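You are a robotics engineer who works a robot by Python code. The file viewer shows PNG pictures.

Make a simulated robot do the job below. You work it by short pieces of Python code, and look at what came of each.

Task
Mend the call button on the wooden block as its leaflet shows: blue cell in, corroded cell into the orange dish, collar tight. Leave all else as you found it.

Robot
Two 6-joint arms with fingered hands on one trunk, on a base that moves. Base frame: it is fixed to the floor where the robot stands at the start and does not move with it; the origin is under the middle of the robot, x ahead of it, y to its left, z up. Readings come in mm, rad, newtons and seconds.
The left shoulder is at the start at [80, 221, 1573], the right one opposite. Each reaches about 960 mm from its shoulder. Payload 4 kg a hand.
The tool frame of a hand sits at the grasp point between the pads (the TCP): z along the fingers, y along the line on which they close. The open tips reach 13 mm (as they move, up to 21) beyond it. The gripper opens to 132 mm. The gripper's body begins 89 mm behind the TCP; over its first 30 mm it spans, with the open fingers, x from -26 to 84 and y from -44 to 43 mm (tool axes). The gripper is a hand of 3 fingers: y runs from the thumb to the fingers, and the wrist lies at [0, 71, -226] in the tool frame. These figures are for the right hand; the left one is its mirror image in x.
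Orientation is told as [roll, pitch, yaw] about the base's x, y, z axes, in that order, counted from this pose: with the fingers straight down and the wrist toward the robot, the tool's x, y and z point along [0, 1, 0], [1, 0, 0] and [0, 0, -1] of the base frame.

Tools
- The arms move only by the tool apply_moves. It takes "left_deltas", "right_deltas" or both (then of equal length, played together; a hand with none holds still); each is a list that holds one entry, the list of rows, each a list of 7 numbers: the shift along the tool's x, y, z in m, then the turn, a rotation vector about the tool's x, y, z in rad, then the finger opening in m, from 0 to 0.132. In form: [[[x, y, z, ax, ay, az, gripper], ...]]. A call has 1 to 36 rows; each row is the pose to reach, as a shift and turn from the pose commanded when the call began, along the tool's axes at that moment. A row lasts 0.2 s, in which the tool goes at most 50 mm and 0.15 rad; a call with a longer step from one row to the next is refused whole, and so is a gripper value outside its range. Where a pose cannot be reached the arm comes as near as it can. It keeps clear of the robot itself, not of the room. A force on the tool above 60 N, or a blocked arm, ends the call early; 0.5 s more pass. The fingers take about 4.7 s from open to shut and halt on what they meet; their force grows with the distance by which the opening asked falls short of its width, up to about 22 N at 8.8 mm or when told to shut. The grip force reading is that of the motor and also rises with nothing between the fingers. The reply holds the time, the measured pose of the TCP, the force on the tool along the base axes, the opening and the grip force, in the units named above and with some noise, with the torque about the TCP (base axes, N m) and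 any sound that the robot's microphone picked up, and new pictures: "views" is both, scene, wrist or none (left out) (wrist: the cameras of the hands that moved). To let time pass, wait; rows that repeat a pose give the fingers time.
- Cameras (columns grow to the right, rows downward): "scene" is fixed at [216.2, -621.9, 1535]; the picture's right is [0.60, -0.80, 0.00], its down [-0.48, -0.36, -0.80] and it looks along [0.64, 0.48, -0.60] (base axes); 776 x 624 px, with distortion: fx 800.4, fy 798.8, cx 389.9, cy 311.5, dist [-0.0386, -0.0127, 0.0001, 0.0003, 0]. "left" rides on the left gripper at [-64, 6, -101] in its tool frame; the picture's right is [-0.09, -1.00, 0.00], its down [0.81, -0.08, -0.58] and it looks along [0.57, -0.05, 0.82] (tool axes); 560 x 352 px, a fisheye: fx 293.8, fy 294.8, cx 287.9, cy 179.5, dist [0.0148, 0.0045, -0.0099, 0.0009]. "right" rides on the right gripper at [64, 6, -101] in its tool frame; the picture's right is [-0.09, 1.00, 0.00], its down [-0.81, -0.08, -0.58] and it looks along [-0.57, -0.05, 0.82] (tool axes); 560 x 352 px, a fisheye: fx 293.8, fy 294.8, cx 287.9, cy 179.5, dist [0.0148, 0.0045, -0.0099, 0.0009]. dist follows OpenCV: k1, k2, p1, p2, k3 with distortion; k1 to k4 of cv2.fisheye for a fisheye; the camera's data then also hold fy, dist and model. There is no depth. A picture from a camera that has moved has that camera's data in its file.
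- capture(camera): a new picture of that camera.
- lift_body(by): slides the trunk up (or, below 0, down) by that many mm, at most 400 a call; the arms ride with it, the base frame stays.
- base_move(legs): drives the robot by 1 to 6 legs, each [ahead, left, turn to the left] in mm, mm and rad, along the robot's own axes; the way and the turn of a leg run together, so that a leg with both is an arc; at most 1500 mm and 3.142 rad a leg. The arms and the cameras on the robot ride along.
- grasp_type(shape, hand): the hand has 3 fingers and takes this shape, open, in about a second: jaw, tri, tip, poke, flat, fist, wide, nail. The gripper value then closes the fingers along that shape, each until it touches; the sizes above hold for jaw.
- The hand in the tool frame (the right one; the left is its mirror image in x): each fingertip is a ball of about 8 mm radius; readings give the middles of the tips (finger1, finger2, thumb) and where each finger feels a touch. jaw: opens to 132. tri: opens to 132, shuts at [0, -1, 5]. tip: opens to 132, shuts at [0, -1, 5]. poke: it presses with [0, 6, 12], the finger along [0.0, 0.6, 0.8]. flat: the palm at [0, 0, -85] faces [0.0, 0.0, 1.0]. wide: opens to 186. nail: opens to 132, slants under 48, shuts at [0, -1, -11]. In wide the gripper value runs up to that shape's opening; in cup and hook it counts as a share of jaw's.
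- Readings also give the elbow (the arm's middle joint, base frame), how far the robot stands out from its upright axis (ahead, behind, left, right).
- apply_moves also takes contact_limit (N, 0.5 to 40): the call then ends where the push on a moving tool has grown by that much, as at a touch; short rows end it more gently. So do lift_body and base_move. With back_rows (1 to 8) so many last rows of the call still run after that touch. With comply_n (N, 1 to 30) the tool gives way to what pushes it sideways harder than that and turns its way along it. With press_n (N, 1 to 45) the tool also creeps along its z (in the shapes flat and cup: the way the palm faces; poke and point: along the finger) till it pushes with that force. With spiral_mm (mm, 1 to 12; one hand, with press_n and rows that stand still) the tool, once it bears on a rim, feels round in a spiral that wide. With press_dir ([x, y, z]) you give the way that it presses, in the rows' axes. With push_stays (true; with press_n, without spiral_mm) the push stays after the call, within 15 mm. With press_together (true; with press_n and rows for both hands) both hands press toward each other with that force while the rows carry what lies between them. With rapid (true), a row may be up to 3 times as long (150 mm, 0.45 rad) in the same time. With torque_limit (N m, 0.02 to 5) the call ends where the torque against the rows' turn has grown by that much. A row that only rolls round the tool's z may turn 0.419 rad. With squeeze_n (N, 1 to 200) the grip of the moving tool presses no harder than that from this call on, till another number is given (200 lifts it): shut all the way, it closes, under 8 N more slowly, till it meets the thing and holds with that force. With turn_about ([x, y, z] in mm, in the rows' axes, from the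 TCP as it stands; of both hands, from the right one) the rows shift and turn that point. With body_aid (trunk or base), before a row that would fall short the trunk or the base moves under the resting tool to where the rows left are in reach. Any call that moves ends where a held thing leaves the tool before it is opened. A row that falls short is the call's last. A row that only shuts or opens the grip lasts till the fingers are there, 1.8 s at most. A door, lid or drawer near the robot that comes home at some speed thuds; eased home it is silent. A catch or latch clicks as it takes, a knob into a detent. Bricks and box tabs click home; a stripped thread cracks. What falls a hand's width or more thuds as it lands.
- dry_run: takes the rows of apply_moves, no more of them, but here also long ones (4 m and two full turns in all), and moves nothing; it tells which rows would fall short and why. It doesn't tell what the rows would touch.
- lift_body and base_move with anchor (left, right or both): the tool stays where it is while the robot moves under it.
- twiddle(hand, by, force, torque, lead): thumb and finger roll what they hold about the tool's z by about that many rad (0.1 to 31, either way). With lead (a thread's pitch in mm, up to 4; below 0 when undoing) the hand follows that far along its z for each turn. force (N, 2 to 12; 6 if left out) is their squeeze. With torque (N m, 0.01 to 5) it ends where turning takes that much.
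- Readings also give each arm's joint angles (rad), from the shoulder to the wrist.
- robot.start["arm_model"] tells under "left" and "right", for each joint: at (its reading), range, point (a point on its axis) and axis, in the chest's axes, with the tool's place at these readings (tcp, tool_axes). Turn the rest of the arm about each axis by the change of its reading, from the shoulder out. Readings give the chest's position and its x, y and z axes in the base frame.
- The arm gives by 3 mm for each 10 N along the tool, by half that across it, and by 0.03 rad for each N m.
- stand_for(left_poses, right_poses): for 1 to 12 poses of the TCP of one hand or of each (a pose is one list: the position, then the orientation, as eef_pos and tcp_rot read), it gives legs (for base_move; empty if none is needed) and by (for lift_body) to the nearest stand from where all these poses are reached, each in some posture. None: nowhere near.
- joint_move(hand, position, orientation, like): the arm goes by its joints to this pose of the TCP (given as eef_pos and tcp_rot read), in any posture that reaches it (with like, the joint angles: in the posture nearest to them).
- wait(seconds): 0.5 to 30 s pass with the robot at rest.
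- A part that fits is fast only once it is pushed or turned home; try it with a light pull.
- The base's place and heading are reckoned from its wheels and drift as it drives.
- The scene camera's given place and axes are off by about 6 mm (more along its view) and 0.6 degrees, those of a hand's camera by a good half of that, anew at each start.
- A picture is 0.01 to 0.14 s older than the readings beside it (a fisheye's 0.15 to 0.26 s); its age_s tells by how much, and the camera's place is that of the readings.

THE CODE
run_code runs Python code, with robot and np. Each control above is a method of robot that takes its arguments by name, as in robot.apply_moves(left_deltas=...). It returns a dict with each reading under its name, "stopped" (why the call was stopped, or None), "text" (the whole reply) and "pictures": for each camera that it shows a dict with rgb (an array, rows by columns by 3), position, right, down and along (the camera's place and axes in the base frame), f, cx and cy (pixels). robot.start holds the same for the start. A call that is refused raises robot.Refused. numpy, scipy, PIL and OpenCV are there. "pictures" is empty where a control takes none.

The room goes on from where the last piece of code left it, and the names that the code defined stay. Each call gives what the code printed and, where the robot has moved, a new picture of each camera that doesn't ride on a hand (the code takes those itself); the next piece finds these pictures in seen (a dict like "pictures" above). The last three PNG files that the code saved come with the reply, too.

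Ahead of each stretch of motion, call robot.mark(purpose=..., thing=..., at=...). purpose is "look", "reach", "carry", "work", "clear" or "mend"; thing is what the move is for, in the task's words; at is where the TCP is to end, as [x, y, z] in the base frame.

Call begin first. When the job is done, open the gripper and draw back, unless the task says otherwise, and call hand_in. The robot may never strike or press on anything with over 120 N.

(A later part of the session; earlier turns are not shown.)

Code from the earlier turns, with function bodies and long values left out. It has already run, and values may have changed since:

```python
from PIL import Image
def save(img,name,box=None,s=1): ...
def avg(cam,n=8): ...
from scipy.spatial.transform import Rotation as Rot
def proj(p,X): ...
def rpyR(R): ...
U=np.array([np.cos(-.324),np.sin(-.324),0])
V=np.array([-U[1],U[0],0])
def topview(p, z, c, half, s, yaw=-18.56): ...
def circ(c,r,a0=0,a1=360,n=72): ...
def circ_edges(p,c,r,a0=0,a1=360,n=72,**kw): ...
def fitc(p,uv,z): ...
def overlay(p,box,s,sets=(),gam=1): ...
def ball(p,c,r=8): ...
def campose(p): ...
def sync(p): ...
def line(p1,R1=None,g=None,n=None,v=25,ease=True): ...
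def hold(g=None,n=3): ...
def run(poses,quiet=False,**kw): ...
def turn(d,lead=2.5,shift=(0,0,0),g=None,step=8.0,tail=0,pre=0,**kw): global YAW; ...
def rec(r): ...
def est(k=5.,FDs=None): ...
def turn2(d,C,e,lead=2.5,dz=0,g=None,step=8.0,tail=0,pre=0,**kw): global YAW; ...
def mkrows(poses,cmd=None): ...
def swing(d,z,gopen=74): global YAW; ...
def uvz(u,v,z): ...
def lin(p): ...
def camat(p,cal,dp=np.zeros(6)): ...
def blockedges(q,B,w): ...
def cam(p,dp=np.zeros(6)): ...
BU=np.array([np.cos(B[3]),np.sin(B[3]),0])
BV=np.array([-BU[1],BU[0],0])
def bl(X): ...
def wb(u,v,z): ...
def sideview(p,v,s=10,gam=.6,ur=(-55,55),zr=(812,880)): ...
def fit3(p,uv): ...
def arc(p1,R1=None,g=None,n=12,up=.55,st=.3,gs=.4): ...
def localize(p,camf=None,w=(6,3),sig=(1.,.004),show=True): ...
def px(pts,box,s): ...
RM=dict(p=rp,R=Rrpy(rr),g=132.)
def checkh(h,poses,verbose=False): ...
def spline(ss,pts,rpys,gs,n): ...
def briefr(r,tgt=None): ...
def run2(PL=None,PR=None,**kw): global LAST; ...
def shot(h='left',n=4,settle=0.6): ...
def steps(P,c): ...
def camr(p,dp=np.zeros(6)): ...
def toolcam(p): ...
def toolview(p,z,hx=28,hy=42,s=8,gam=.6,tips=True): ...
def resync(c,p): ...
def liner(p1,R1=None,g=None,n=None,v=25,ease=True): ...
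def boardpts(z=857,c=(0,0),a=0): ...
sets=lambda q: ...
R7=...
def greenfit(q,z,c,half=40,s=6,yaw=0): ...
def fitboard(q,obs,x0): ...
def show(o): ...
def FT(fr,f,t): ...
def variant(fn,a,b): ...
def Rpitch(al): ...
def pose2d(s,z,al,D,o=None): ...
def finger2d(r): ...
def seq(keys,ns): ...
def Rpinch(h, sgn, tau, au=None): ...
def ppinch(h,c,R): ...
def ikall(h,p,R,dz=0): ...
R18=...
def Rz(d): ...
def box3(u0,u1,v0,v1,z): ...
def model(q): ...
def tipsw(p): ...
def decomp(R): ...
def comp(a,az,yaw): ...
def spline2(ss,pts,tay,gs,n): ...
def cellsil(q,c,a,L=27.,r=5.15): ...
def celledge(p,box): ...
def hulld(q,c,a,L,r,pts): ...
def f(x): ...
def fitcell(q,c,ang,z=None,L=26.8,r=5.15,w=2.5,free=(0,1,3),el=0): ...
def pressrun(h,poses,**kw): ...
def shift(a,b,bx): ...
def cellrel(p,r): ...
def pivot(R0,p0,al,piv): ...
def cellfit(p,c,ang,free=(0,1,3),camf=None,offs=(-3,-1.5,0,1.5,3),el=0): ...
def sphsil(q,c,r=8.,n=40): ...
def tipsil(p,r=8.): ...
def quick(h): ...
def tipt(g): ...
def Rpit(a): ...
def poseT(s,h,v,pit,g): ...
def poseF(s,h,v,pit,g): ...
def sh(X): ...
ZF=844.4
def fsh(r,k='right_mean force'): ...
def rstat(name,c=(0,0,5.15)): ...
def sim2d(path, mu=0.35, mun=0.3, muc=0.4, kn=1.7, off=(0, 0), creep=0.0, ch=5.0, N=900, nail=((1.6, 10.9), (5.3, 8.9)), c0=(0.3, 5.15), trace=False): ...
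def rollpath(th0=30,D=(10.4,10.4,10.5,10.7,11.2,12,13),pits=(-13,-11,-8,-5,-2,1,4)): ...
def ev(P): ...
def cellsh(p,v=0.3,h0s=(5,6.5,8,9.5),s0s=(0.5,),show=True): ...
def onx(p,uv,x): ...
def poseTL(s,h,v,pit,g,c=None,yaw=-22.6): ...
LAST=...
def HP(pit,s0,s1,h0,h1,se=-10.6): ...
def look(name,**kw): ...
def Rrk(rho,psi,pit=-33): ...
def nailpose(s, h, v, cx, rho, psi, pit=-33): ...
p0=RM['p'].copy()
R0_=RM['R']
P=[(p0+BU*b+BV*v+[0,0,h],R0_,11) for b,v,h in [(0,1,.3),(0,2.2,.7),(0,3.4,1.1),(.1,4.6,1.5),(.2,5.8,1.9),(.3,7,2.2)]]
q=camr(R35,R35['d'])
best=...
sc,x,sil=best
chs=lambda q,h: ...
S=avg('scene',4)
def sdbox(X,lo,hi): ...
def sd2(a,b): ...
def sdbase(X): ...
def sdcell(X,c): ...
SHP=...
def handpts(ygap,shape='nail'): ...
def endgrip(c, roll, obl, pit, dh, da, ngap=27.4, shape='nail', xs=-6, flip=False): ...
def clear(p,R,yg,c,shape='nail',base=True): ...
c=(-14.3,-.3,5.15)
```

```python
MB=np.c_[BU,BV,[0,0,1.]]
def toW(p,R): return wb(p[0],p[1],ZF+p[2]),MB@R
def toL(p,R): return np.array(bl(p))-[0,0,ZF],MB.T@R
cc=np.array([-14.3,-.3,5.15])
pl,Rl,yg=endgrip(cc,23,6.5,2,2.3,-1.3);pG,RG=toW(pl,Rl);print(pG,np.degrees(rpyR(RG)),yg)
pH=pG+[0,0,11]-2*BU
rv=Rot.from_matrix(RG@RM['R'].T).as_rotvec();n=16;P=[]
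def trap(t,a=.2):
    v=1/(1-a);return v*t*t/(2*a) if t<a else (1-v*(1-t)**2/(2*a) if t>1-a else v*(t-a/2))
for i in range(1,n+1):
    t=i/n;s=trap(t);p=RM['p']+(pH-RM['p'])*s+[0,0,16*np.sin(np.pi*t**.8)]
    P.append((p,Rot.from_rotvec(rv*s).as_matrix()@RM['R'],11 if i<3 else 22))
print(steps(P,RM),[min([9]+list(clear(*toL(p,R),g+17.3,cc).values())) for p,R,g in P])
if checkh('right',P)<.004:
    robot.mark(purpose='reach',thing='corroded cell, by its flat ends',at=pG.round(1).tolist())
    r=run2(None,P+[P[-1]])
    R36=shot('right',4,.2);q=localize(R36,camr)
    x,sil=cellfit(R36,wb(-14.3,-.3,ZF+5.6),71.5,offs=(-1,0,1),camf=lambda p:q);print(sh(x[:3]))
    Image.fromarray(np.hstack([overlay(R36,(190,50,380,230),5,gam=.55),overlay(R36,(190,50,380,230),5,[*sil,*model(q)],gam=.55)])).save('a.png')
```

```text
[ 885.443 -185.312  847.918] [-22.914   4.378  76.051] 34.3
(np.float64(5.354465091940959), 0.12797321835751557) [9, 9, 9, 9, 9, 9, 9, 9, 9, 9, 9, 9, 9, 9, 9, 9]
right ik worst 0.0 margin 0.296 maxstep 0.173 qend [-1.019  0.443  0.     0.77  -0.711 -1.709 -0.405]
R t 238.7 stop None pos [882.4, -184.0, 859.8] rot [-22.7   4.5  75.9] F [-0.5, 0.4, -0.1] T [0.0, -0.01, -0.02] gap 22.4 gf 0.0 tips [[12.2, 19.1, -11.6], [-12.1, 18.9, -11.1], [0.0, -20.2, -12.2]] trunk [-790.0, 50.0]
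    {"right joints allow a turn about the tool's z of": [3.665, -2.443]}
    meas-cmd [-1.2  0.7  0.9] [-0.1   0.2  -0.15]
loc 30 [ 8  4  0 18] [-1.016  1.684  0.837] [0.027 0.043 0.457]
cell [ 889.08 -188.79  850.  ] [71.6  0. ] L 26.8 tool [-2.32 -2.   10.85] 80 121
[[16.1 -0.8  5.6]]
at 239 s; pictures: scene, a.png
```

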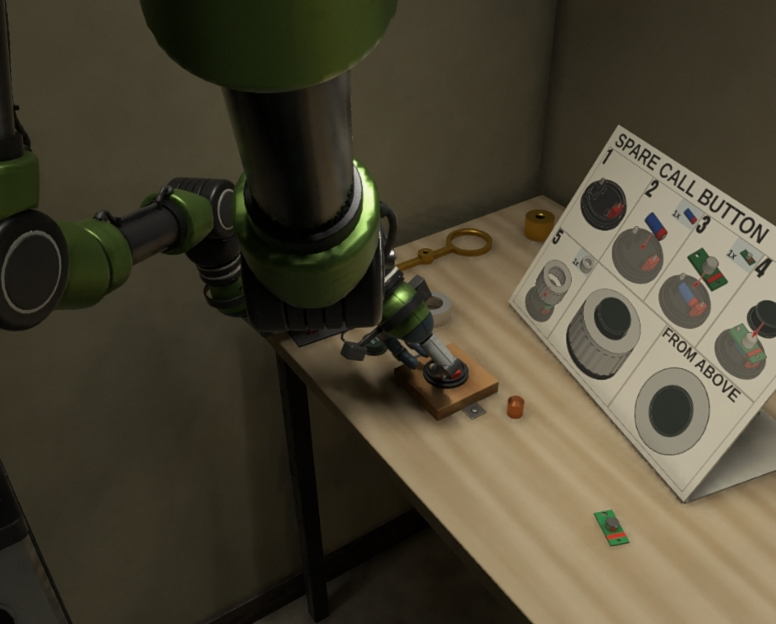

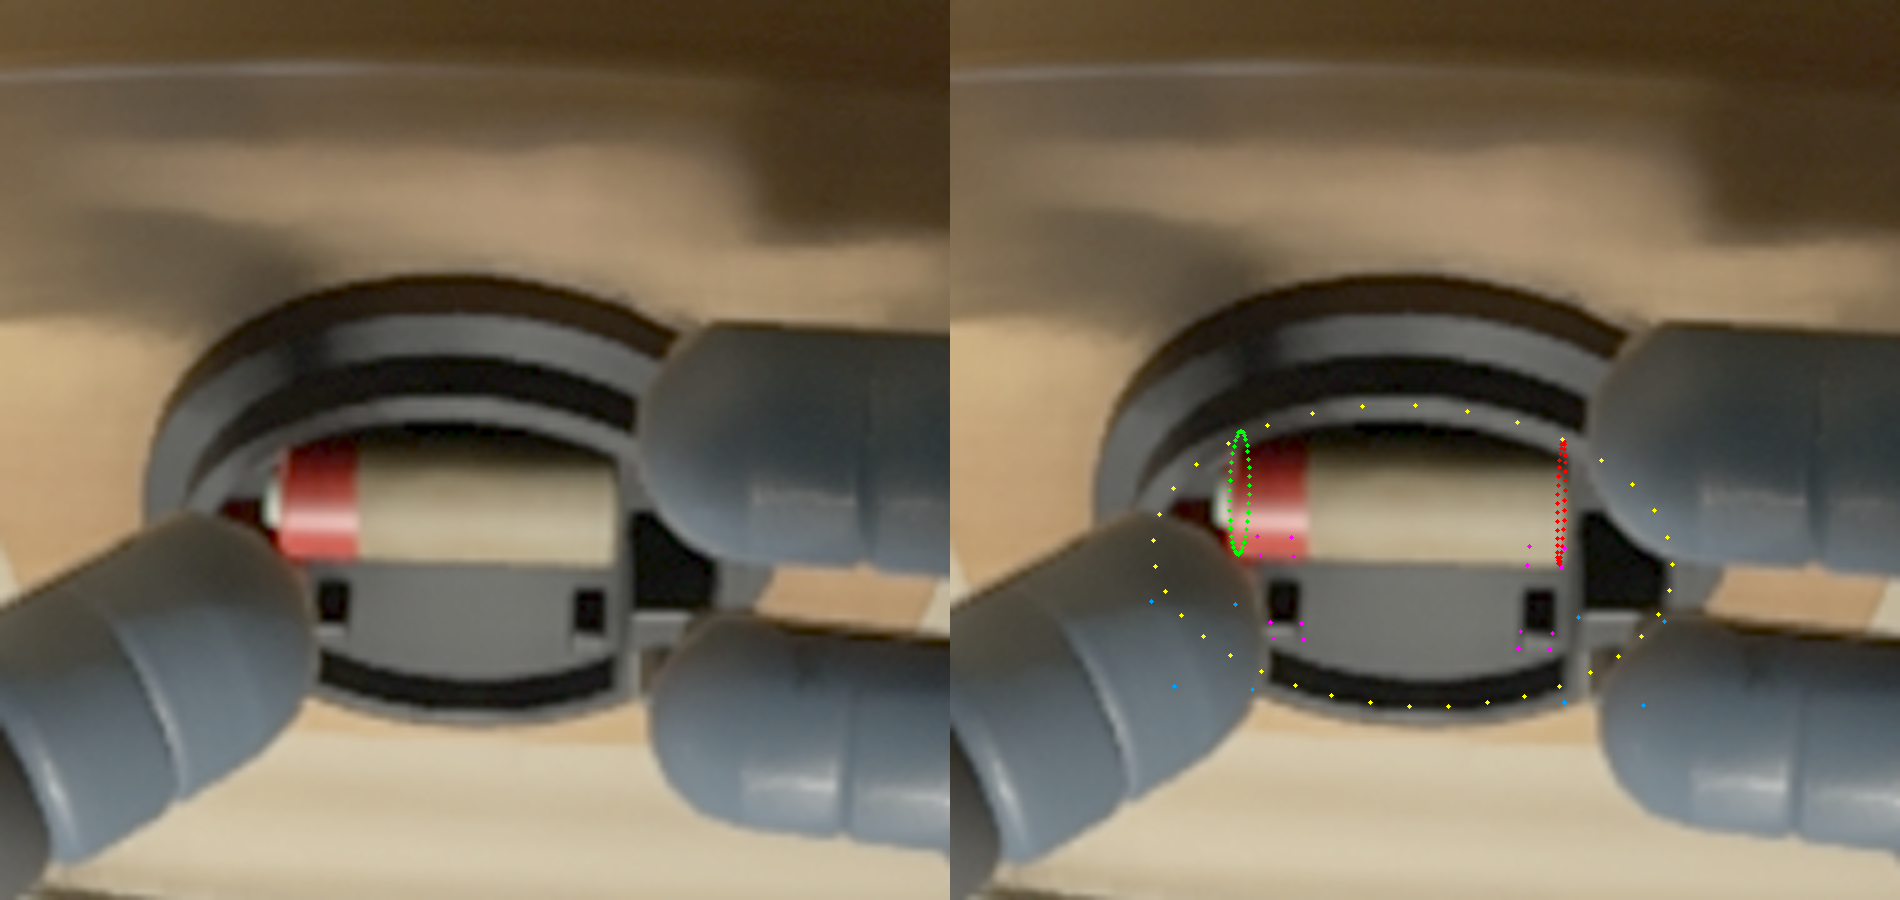

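```python
resync(RM,R36)
cc=np.array([-15.2,-1.5,5.2])
pl,Rl,yg=endgrip(cc,20,7,2,2.1,-.6);print(clear(pl,Rl,yg,cc),clear(pl,Rl,39.3,cc));pG,RG=toW(pl,Rl)
P=liner(pG,RG,22,n=5)
print([min([9]+list(clear(*toL(p,R),g+17.3,cc).values())) for p,R,g in P])
if checkh('right',P)<.004:
    r=run2(None,P+[P[-1]]*2)
def look2(name,c=cc):
    p=shot('right',3,.1);q=localize(p,camr);globals()[name]=p
    W=lambda a: sh(p['cp']+p['d'][:3]+p['cR']@np.array(a))[0].tolist()
    print('tips',[W(a) for a in p['tips']],'touch',[None if a is None else W(a) for a in LAST.get('right_touch') or []],'F(s,v,h)',fsh(LAST))
    x,sil=cellfit(p,wb(c[0],c[1]+.7,ZF+c[2]),71.5,offs=(-.5,.5),camf=lambda p:q);print('cell',sh(x[:3]),'in true tool',(p['cR'].T@(x[:3]-p['cp']-p['d'][:3])).round(1))
    Image.fromarray(np.hstack([overlay(p,(190,70,380,240),5,gam=.55),overlay(p,(190,70,380,240),5,[*sil,*model(q)],gam=.55)])).save('a.png');return p
look2('R37');
```

```text
{'T:cell': 0.1, 'Tn:ring': 0.7, 'Tn:cell': 0.1, 'F-:post': 1.5, 'F-:cell': 0.4, 'F-n:post': 0.6, 'F-n:cell': 0.1} {'T:cell': 1.0, 'Tn:ring': 1.5, 'F-:post': 1.6, 'F-:cell': 2.1, 'F-n:post': 0.3}
[9, 9, 9, 0.9, 0.3]
right ik worst 0.0 margin 0.3 maxstep 0.029 qend [-0.998  0.482  0.     0.684 -0.684 -1.668 -0.427]
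R t 240.1 stop None pos [884.2, -186.9, 848.9] rot [-19.8   4.5  76. ] F [-0.3, -0.1, -0.2] T [0.01, -0.02, -0.03] gap 22.4 gf 0.0 tips [[12.2, 19.1, -11.6], [-12.1, 18.9, -11.1], [0.0, -20.2, -12.2]] trunk [-790.0, 50.0]
    {'right_mean force': [-0.56, 0.17, -0.29], "right joints allow a turn about the tool's z of": [3.665, -2.269]}
    meas-cmd [-0.4 -0.5  0.9] [-0.16  0.18 -0.72]
loc 25 [12  0  0 13] [-0.043  0.087 -0.261] [-0.022 -0.004 -0.211]
tips [[38.5, 18.0, 8.7], [15.7, 20.7, 16.5], [23.3, -19.5, 16.3]] touch [] F(s,v,h) [ 0.58 -0.02 -0.29]
cell [ 890.01 -189.13  849.6 ] [71.1  0. ] L 26.8 tool [-6.   -1.58  0.63] 75 130
cell [[15.1 -0.8  5.2]] in true tool [-6.1 -1.7  0.4]
at 240 s; pictures: scene, a.png
```

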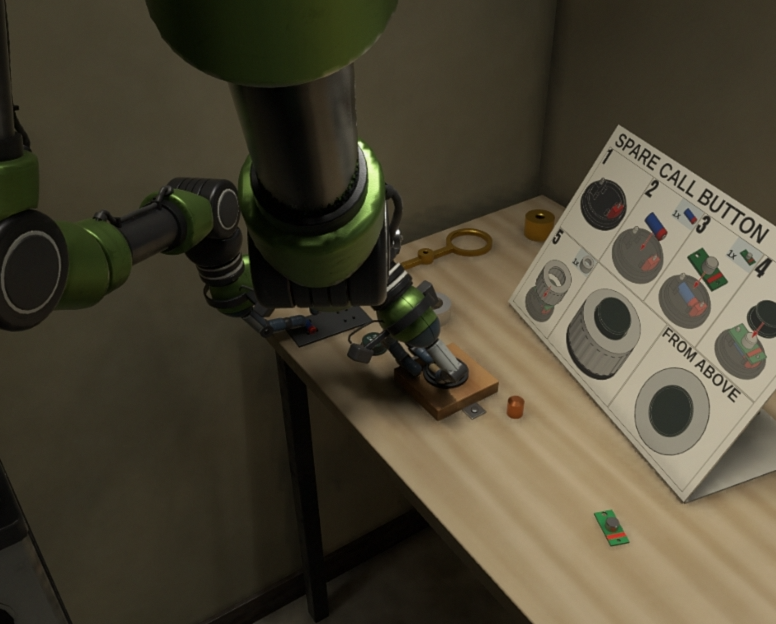

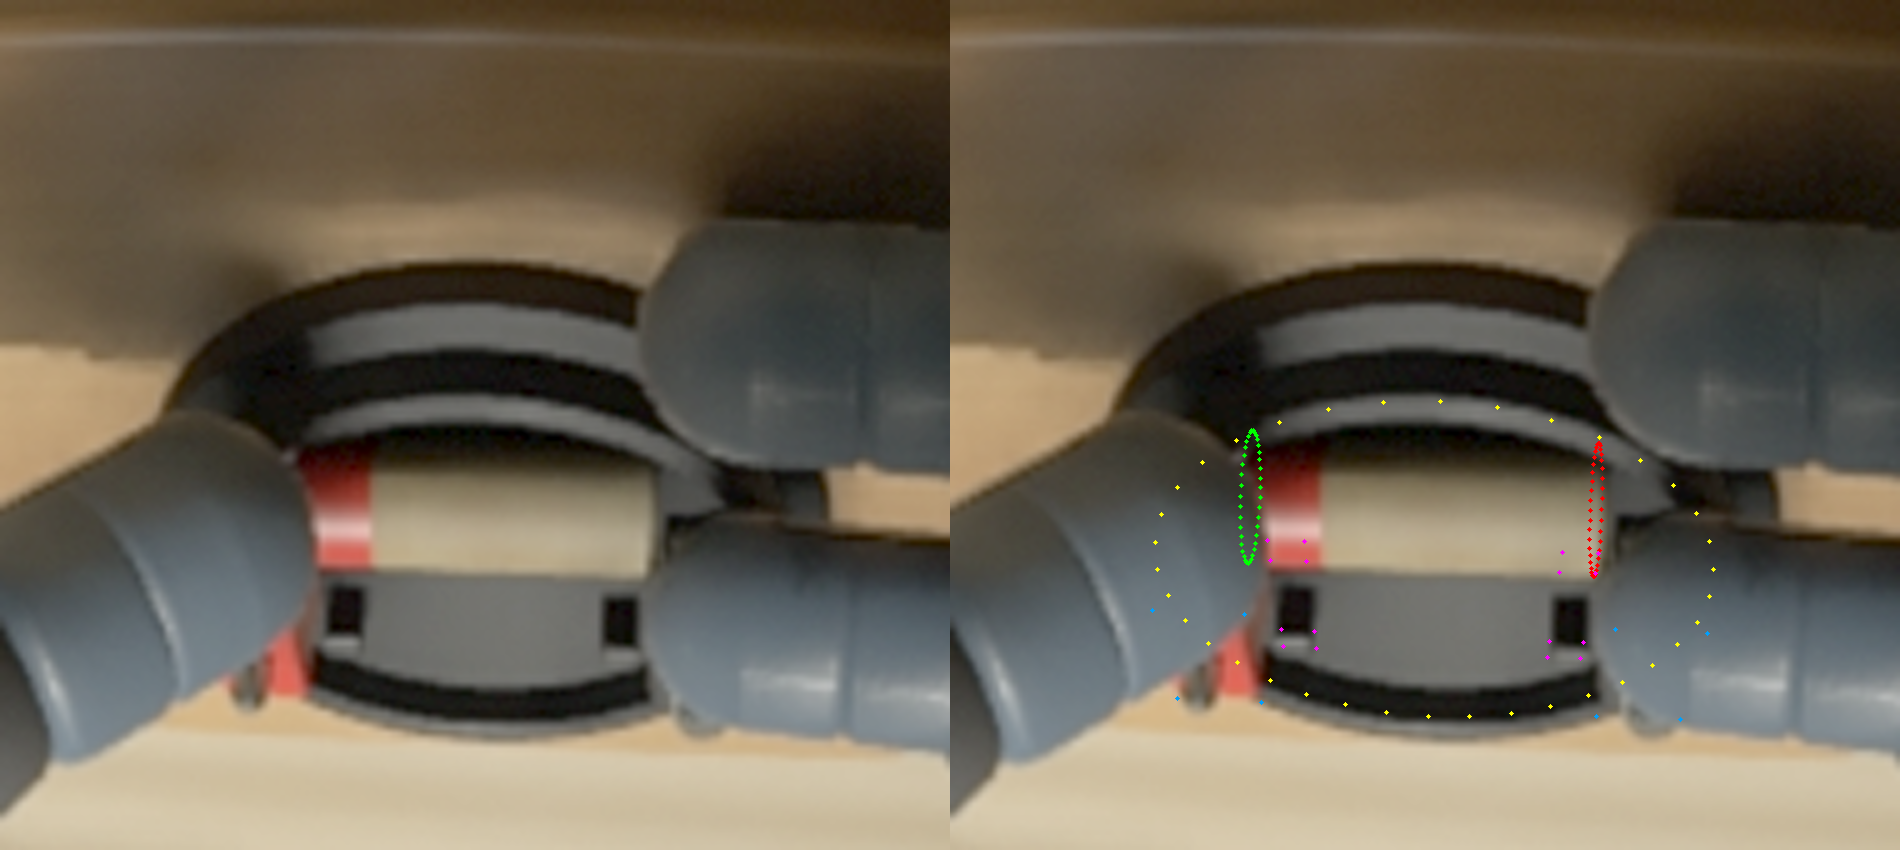

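```python
p1=RM['p']+RM['R']@[-.4,0,1.0]
r=run2(None,[(p1,RM['R'],22),(p1,RM['R'],22),(p1,RM['R'],11),(p1,RM['R'],11),(p1,RM['R'],11)],squeeze_n=3)
look2('R38');
```

```text
R t 241.5 stop None pos [884.1, -186.9, 848.6] rot [-19.8   4.5  76. ] F [-1.8, -0.4, 3.1] T [-0.05, -0.01, 0.05] gap 16.6 gf 3.0 tips [[11.7, 14.0, -10.1], [-11.9, 16.8, -10.2], [0.7, -18.0, -11.5]] trunk [-790.0, 50.0]
    {'right_mean force': [-1.88, -0.01, 2.02], 'right_touch': [None, [-8.1, 12.2, -2.5], [-1.9, -16.2, -2.3]], "right joints allow a turn about the tool's z of": [3.665, -2.269]}
    meas-cmd [-1.2 -0.3  1.4] [-0.16  0.18 -0.72]
loc 29 [16  0  0 13] [-0.584 -0.166 -0.802] [-0.003  0.013 -0.151]
tips [[36.7, 12.5, 6.5], [15.0, 18.2, 14.4], [23.7, -17.8, 13.9]] touch [None, [15.4, 12.9, 6.2], [18.2, -16.0, 6.0]] F(s,v,h) [ 1.77 -0.63  2.02]
cell [ 889.46 -189.91  849.6 ] [71.3  0. ] L 26.8 tool [-5.25 -2.46 -0.43] 66 113
cell [[15.4 -1.7  5.2]] in true tool [-6.  -2.2 -1. ]
at 242 s; pictures: scene, a.png
```

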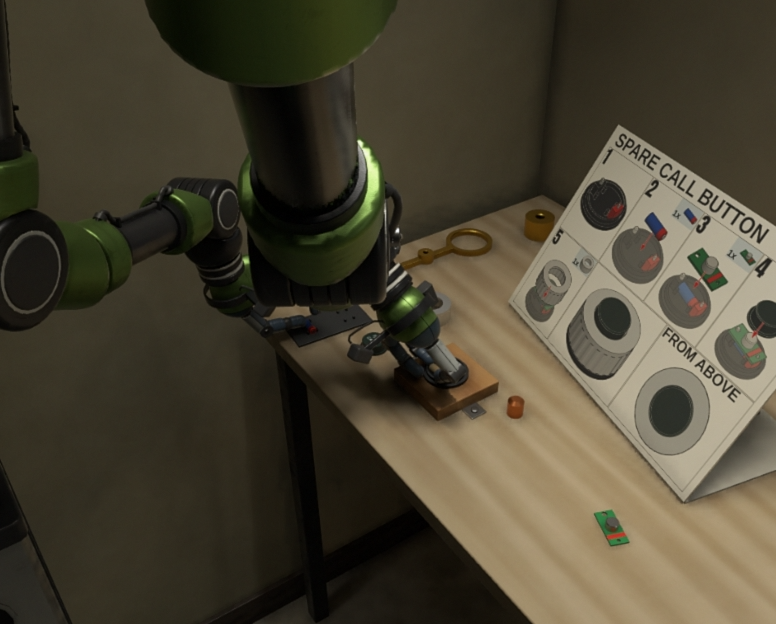

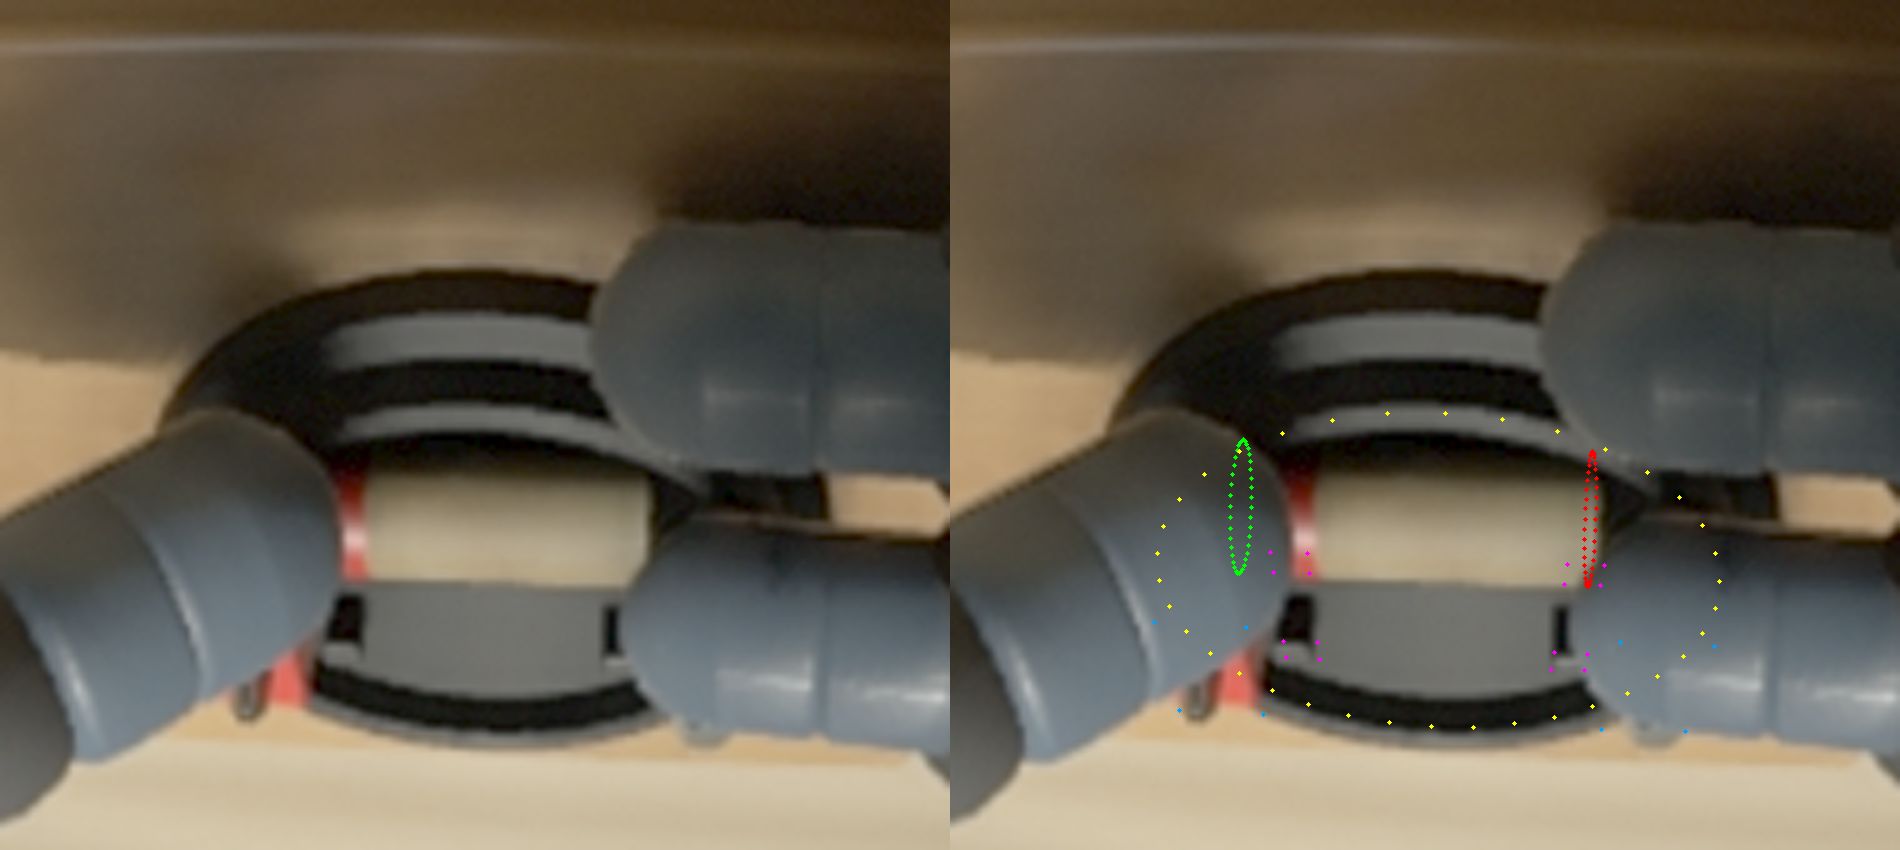

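```python
p1=RM['p'].copy()
robot.mark(purpose='carry',thing='corroded cell',at=(p1+[0,0,6]).round(1).tolist())
P=[(p1-BU*b+[0,0,z],RM['R'],11) for b,z in ((.5,1.2),(.6,3),(.6,5),(.6,6),(.6,6))]
r=run2(None,P)
look2('R39',c=cc+[0,0,4.5]);
```

```text
R t 242.6 stop None pos [884.2, -185.3, 853.0] rot [-19.8   4.5  76. ] F [0.1, 0.0, -1.1] T [0.0, -0.02, -0.04] gap 15.6 gf 2.9 tips [[11.7, 14.0, -10.1], [-11.9, 16.8, -10.2], [0.7, -18.0, -11.5]] trunk [-790.0, 50.0]
    {'right_touch': [None, [-7.6, 12.1, -3.8], [-5.4, -16.0, -1.0]], "right joints allow a turn about the tool's z of": [3.665, -2.269]}
    meas-cmd [-0.6  1.1 -0.2] [-0.16  0.18 -0.72]
loc 27 [10  0  0 17] [-0.665  0.726 -2.004] [-0.007  0.019 -0.233]
tips [[37.7, 13.3, 11.3], [16.0, 19.0, 19.2], [24.6, -17.0, 18.7]] touch [None, [17.3, 13.6, 12.1], [15.5, -14.7, 10.8]] F(s,v,h) [-0.09  0.03 -1.1 ]
cell [ 888.12 -188.27  854.1 ] [71.1  0. ] L 26.8 tool [-3.75 -1.12  0.52] 69 96
cell [[17.2 -0.6  9.7]] in true tool [-5.2 -1.8 -1. ]
at 243 s; pictures: scene, a.png
```

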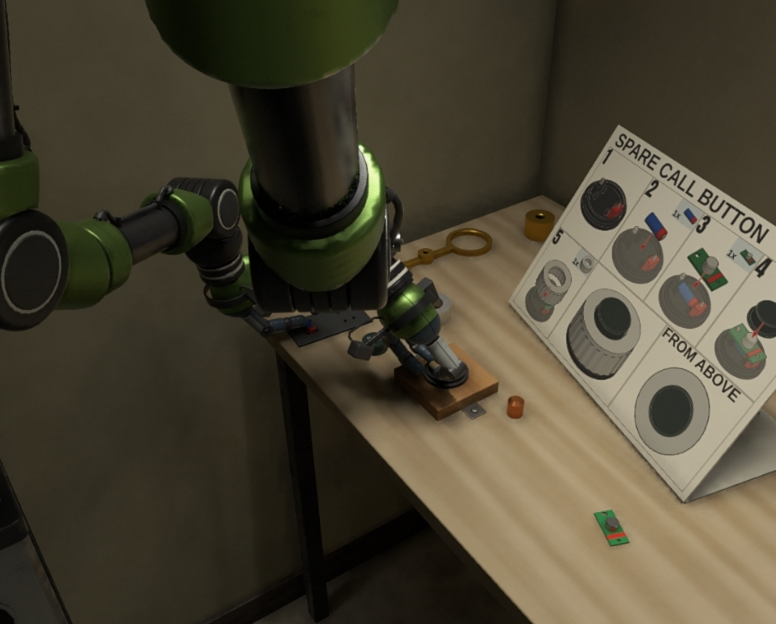

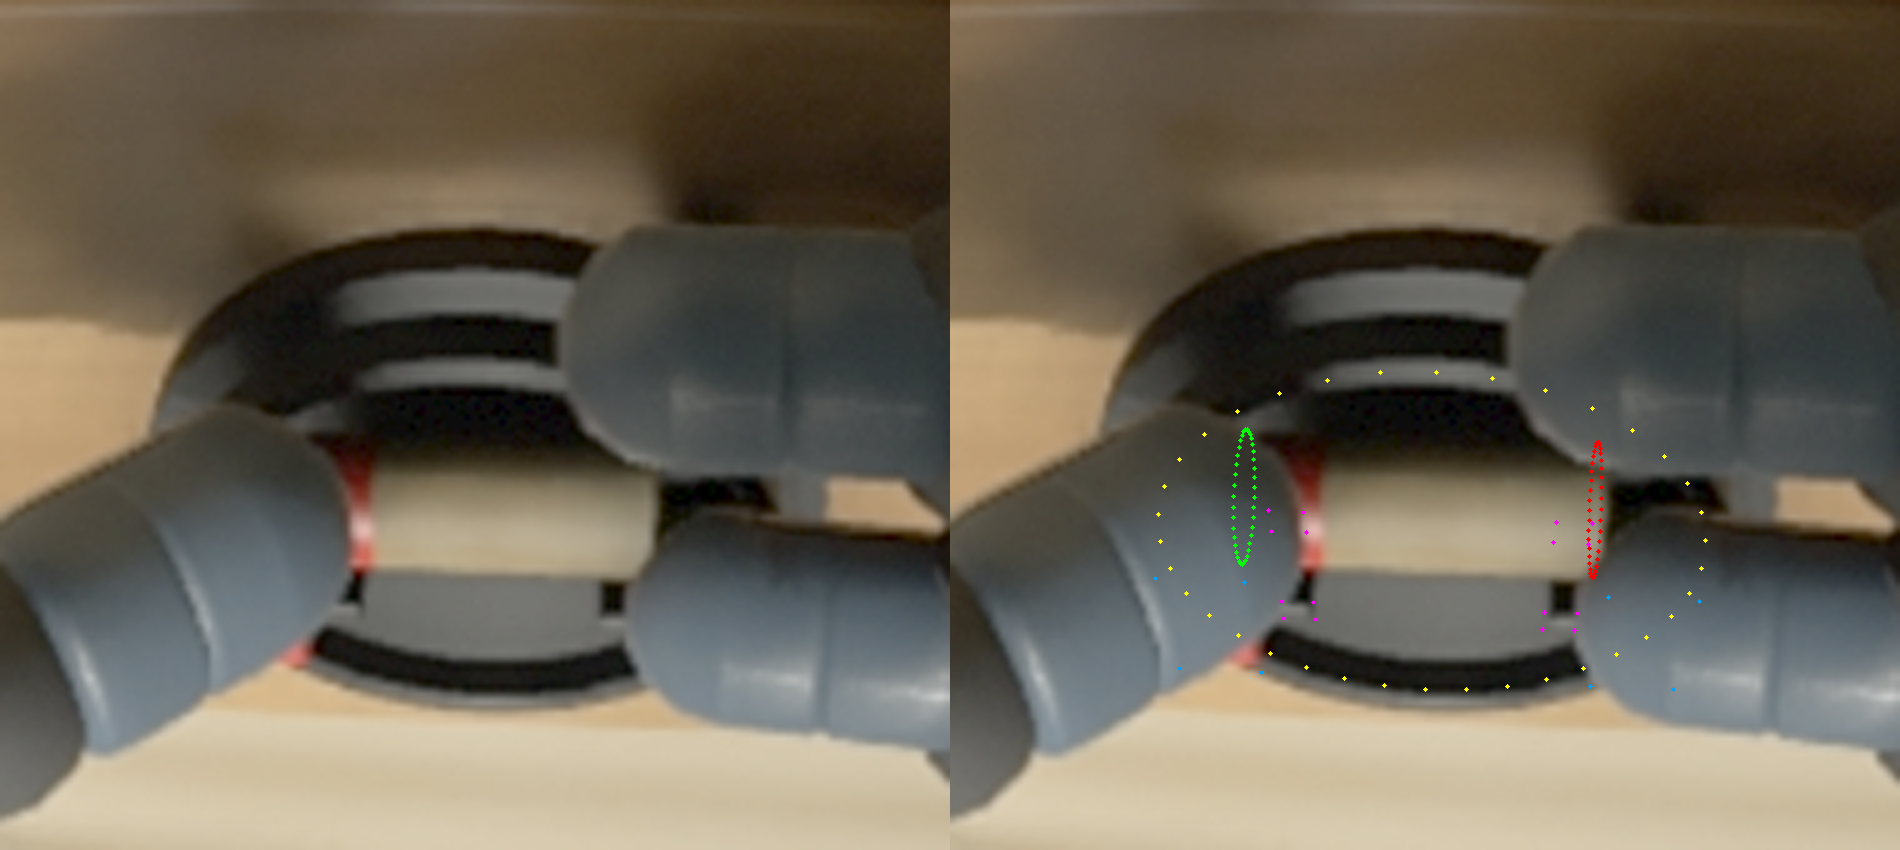

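```python
d0=decomp(RM['R']);print(d0,RM['p']@U,RM['p']@V,RM['p'][2])
for a,az,yw in [(20,160,77),(10,160,77),(0,160,77),(10,160,100),(0,160,100),(0,160,120)]:
    for z in (870,832): print(a,az,yw,z,ikall('right',uvz(1048,-503,z),comp(a,az,yw),-35)[:1])
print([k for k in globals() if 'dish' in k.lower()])
save(R7['rgb'],'a.png',None,2);save(R2['rgb'],'b.png',None,2);save(R18['rgb'],'c.png',None,2)
```

```text
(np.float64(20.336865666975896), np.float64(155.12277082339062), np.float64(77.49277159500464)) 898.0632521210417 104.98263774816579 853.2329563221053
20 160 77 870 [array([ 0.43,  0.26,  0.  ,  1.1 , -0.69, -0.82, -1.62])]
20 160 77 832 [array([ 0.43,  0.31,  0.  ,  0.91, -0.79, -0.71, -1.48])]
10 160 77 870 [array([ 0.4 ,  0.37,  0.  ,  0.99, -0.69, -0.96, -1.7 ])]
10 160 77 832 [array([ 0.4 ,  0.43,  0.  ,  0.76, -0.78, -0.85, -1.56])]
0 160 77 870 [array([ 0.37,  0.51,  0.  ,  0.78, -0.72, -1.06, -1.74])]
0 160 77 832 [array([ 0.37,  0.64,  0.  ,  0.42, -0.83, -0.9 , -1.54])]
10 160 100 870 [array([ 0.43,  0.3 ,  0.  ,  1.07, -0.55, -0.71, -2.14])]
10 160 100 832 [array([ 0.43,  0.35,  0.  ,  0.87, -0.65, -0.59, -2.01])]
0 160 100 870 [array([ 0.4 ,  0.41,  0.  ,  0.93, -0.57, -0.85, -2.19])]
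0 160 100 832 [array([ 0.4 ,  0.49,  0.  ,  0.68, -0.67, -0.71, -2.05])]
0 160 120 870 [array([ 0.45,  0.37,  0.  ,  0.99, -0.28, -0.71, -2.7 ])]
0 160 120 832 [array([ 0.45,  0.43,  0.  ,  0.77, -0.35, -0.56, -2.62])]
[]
at 243 s; pictures: a.png, b.png, c.png
```

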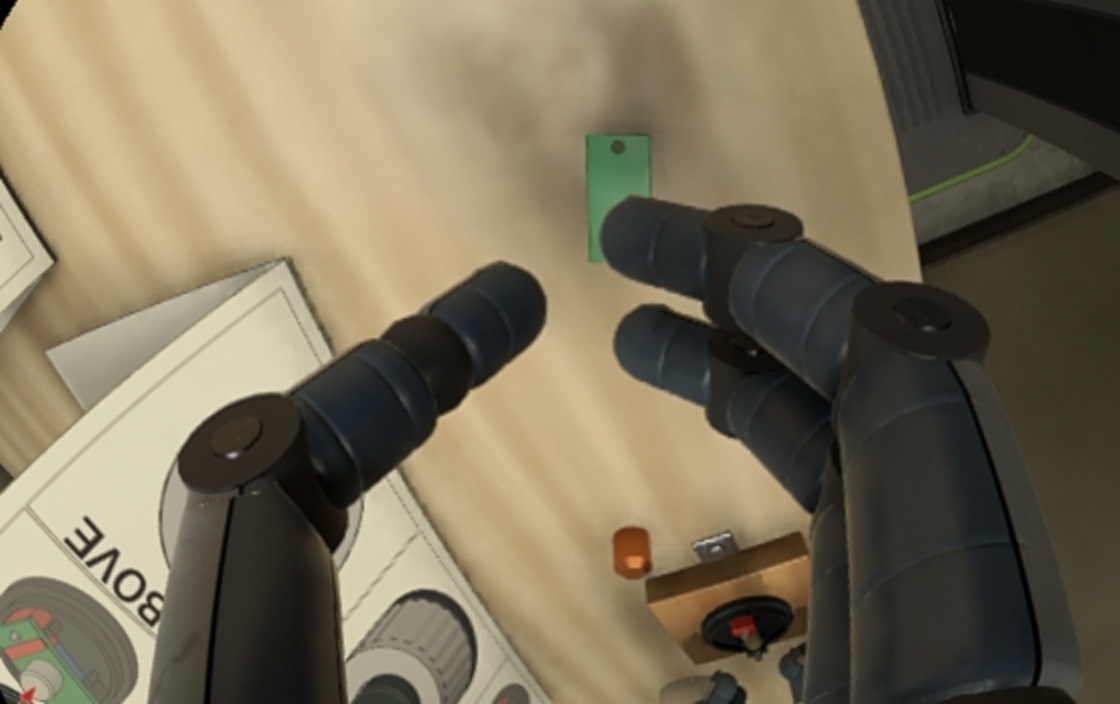

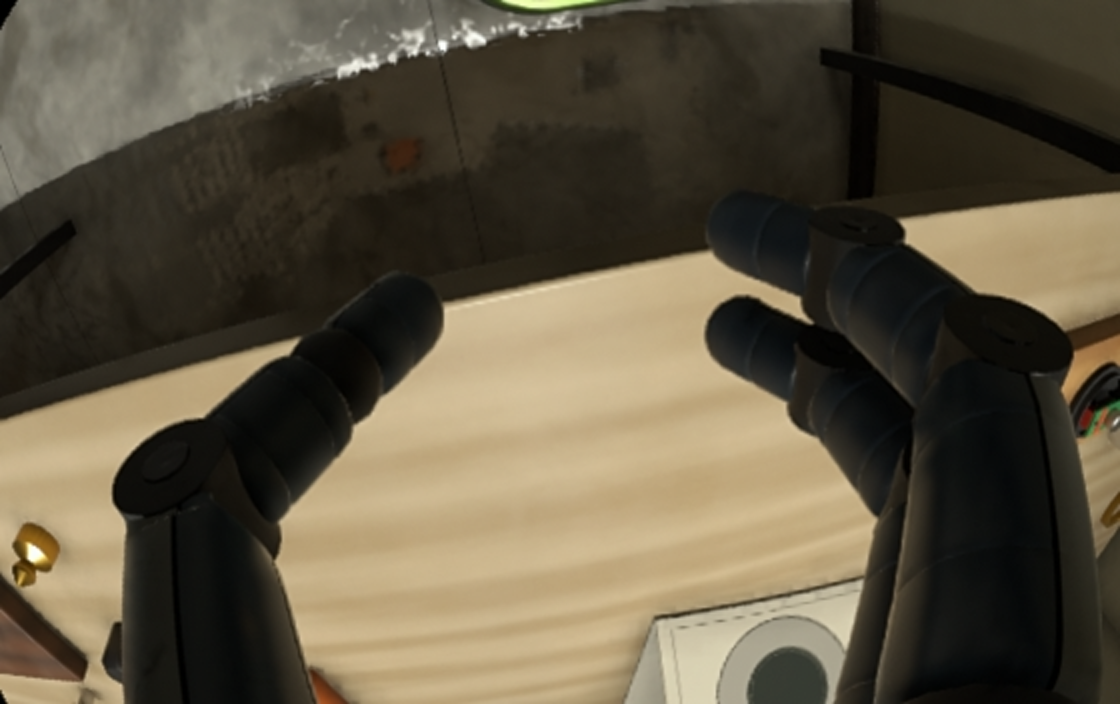

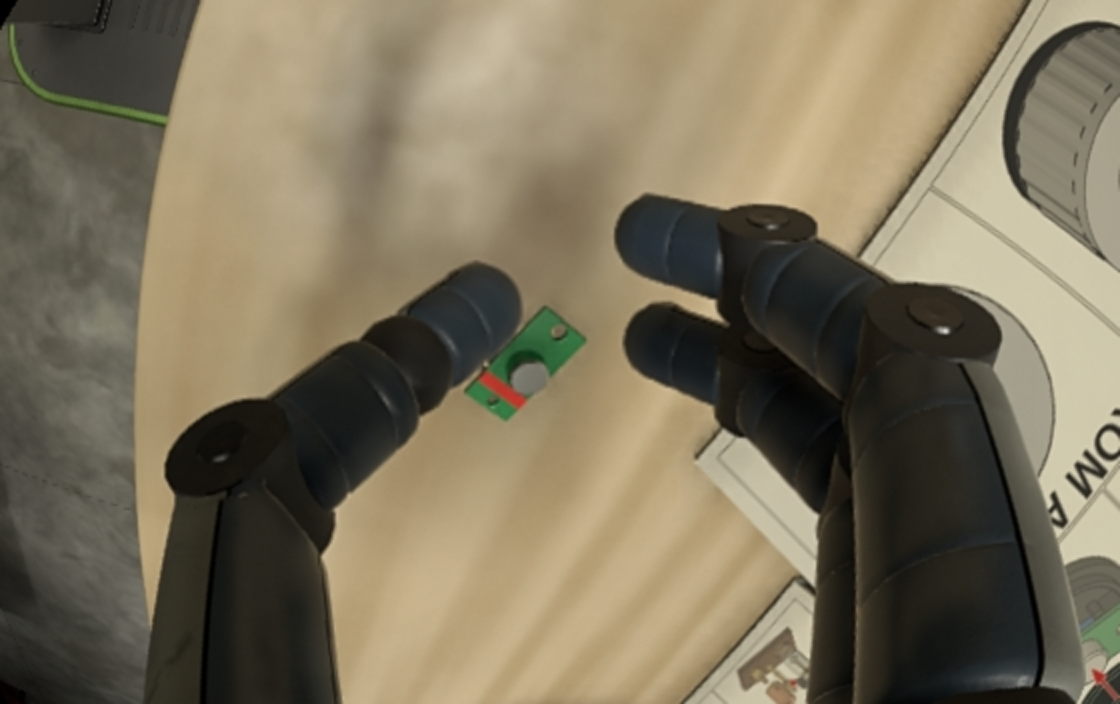

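```python
pD=uvz(1046,-500,868)
robot.mark(purpose='carry',thing='corroded cell',at=uvz(1048,-503,836).round(1).tolist())
p0=RM['p'].copy();p1=uvz(893,100,868)
r=run2(None,liner(p1,comp(17,156,78),11,n=4))
R40=shot('right',2,0);sft=shift(R39,R40,(260,162,275,182));print(sft)
P=spline2([0,.12,.3,.55,.75,.9,1],[p1,uvz(890,62,867),uvz(892,-70,862),uvz(915,-275,860),uvz(975,-425,864),uvz(1030,-488,868),pD],[(17,156,78),(16,156,78),(14,157,79),(12,158,81),(12,160,83),(12,160,84),(12,160,84)],[11]*7,22)
print(steps(P,RM))
tt=r.get('right_touch')
if not r['stopped'] and tt and tt[1] and tt[2] and (sft is None or abs(sft[0]).max()<1.0) and checkh('right',P)<.004:
    r=run2(None,P+[P[-1]])
R41=shot('right',3,.1);print(shift(R40,R41,(260,162,275,182)))
save(R41['rgb'],'a.png',None,2.5)
Image.fromarray(np.hstack([overlay(p,(220,110,350,230),5,gam=.55) for p in (R39,R40,R41)])).save('b.png')
```

```text
R t 243.8 stop None pos [877.4, -191.4, 867.8] rot [-16.5   3.8  76.9] F [-0.5, 1.1, -0.6] T [0.0, 0.02, 0.03] gap 15.6 gf 3.3 tips [[11.7, 14.0, -10.1], [-11.9, 16.8, -10.2], [0.7, -18.0, -11.5]] trunk [-790.0, 50.0]
    {'right_touch': [None, [-6.8, 11.3, -3.0], [-4.2, -15.6, -2.1]], "right joints allow a turn about the tool's z of": [3.665, -2.269]}
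    meas-cmd [-1.  -1.9 -0.2] [-0.26  0.21 -0.55]
(array([ 0.25, -0.17]), 0.994)
(np.float64(39.378098349013484), 0.010772082321188273)
right ik worst 0.0 margin 0.225 maxstep 0.12 qend [ 0.407  0.312  0.     1.049 -0.668 -0.859 -1.797]
R t 249.4 stop None pos [824.7, -807.3, 871.3] rot [-11.4   3.2  82.8] F [0.7, 0.8, 0.8] T [0.01, 0.02, -0.02] gap 15.6 gf 2.2 tips [[11.7, 14.0, -10.1], [-11.9, 16.8, -10.2], [0.7, -18.0, -11.5]] trunk [-790.0, 50.0]
    {'right_touch': [None, [-6.4, 12.8, -2.8], [-5.1, -16.3, -1.8]], "right joints allow a turn about the tool's z of": [1.745, -0.698]}
    meas-cmd [-7.7 -0.3  3.3] [-0.24  0.28 -0.87]
(array([-0.19, -0.38]), 0.965)
at 249 s; pictures: scene, a.png, b.png
```

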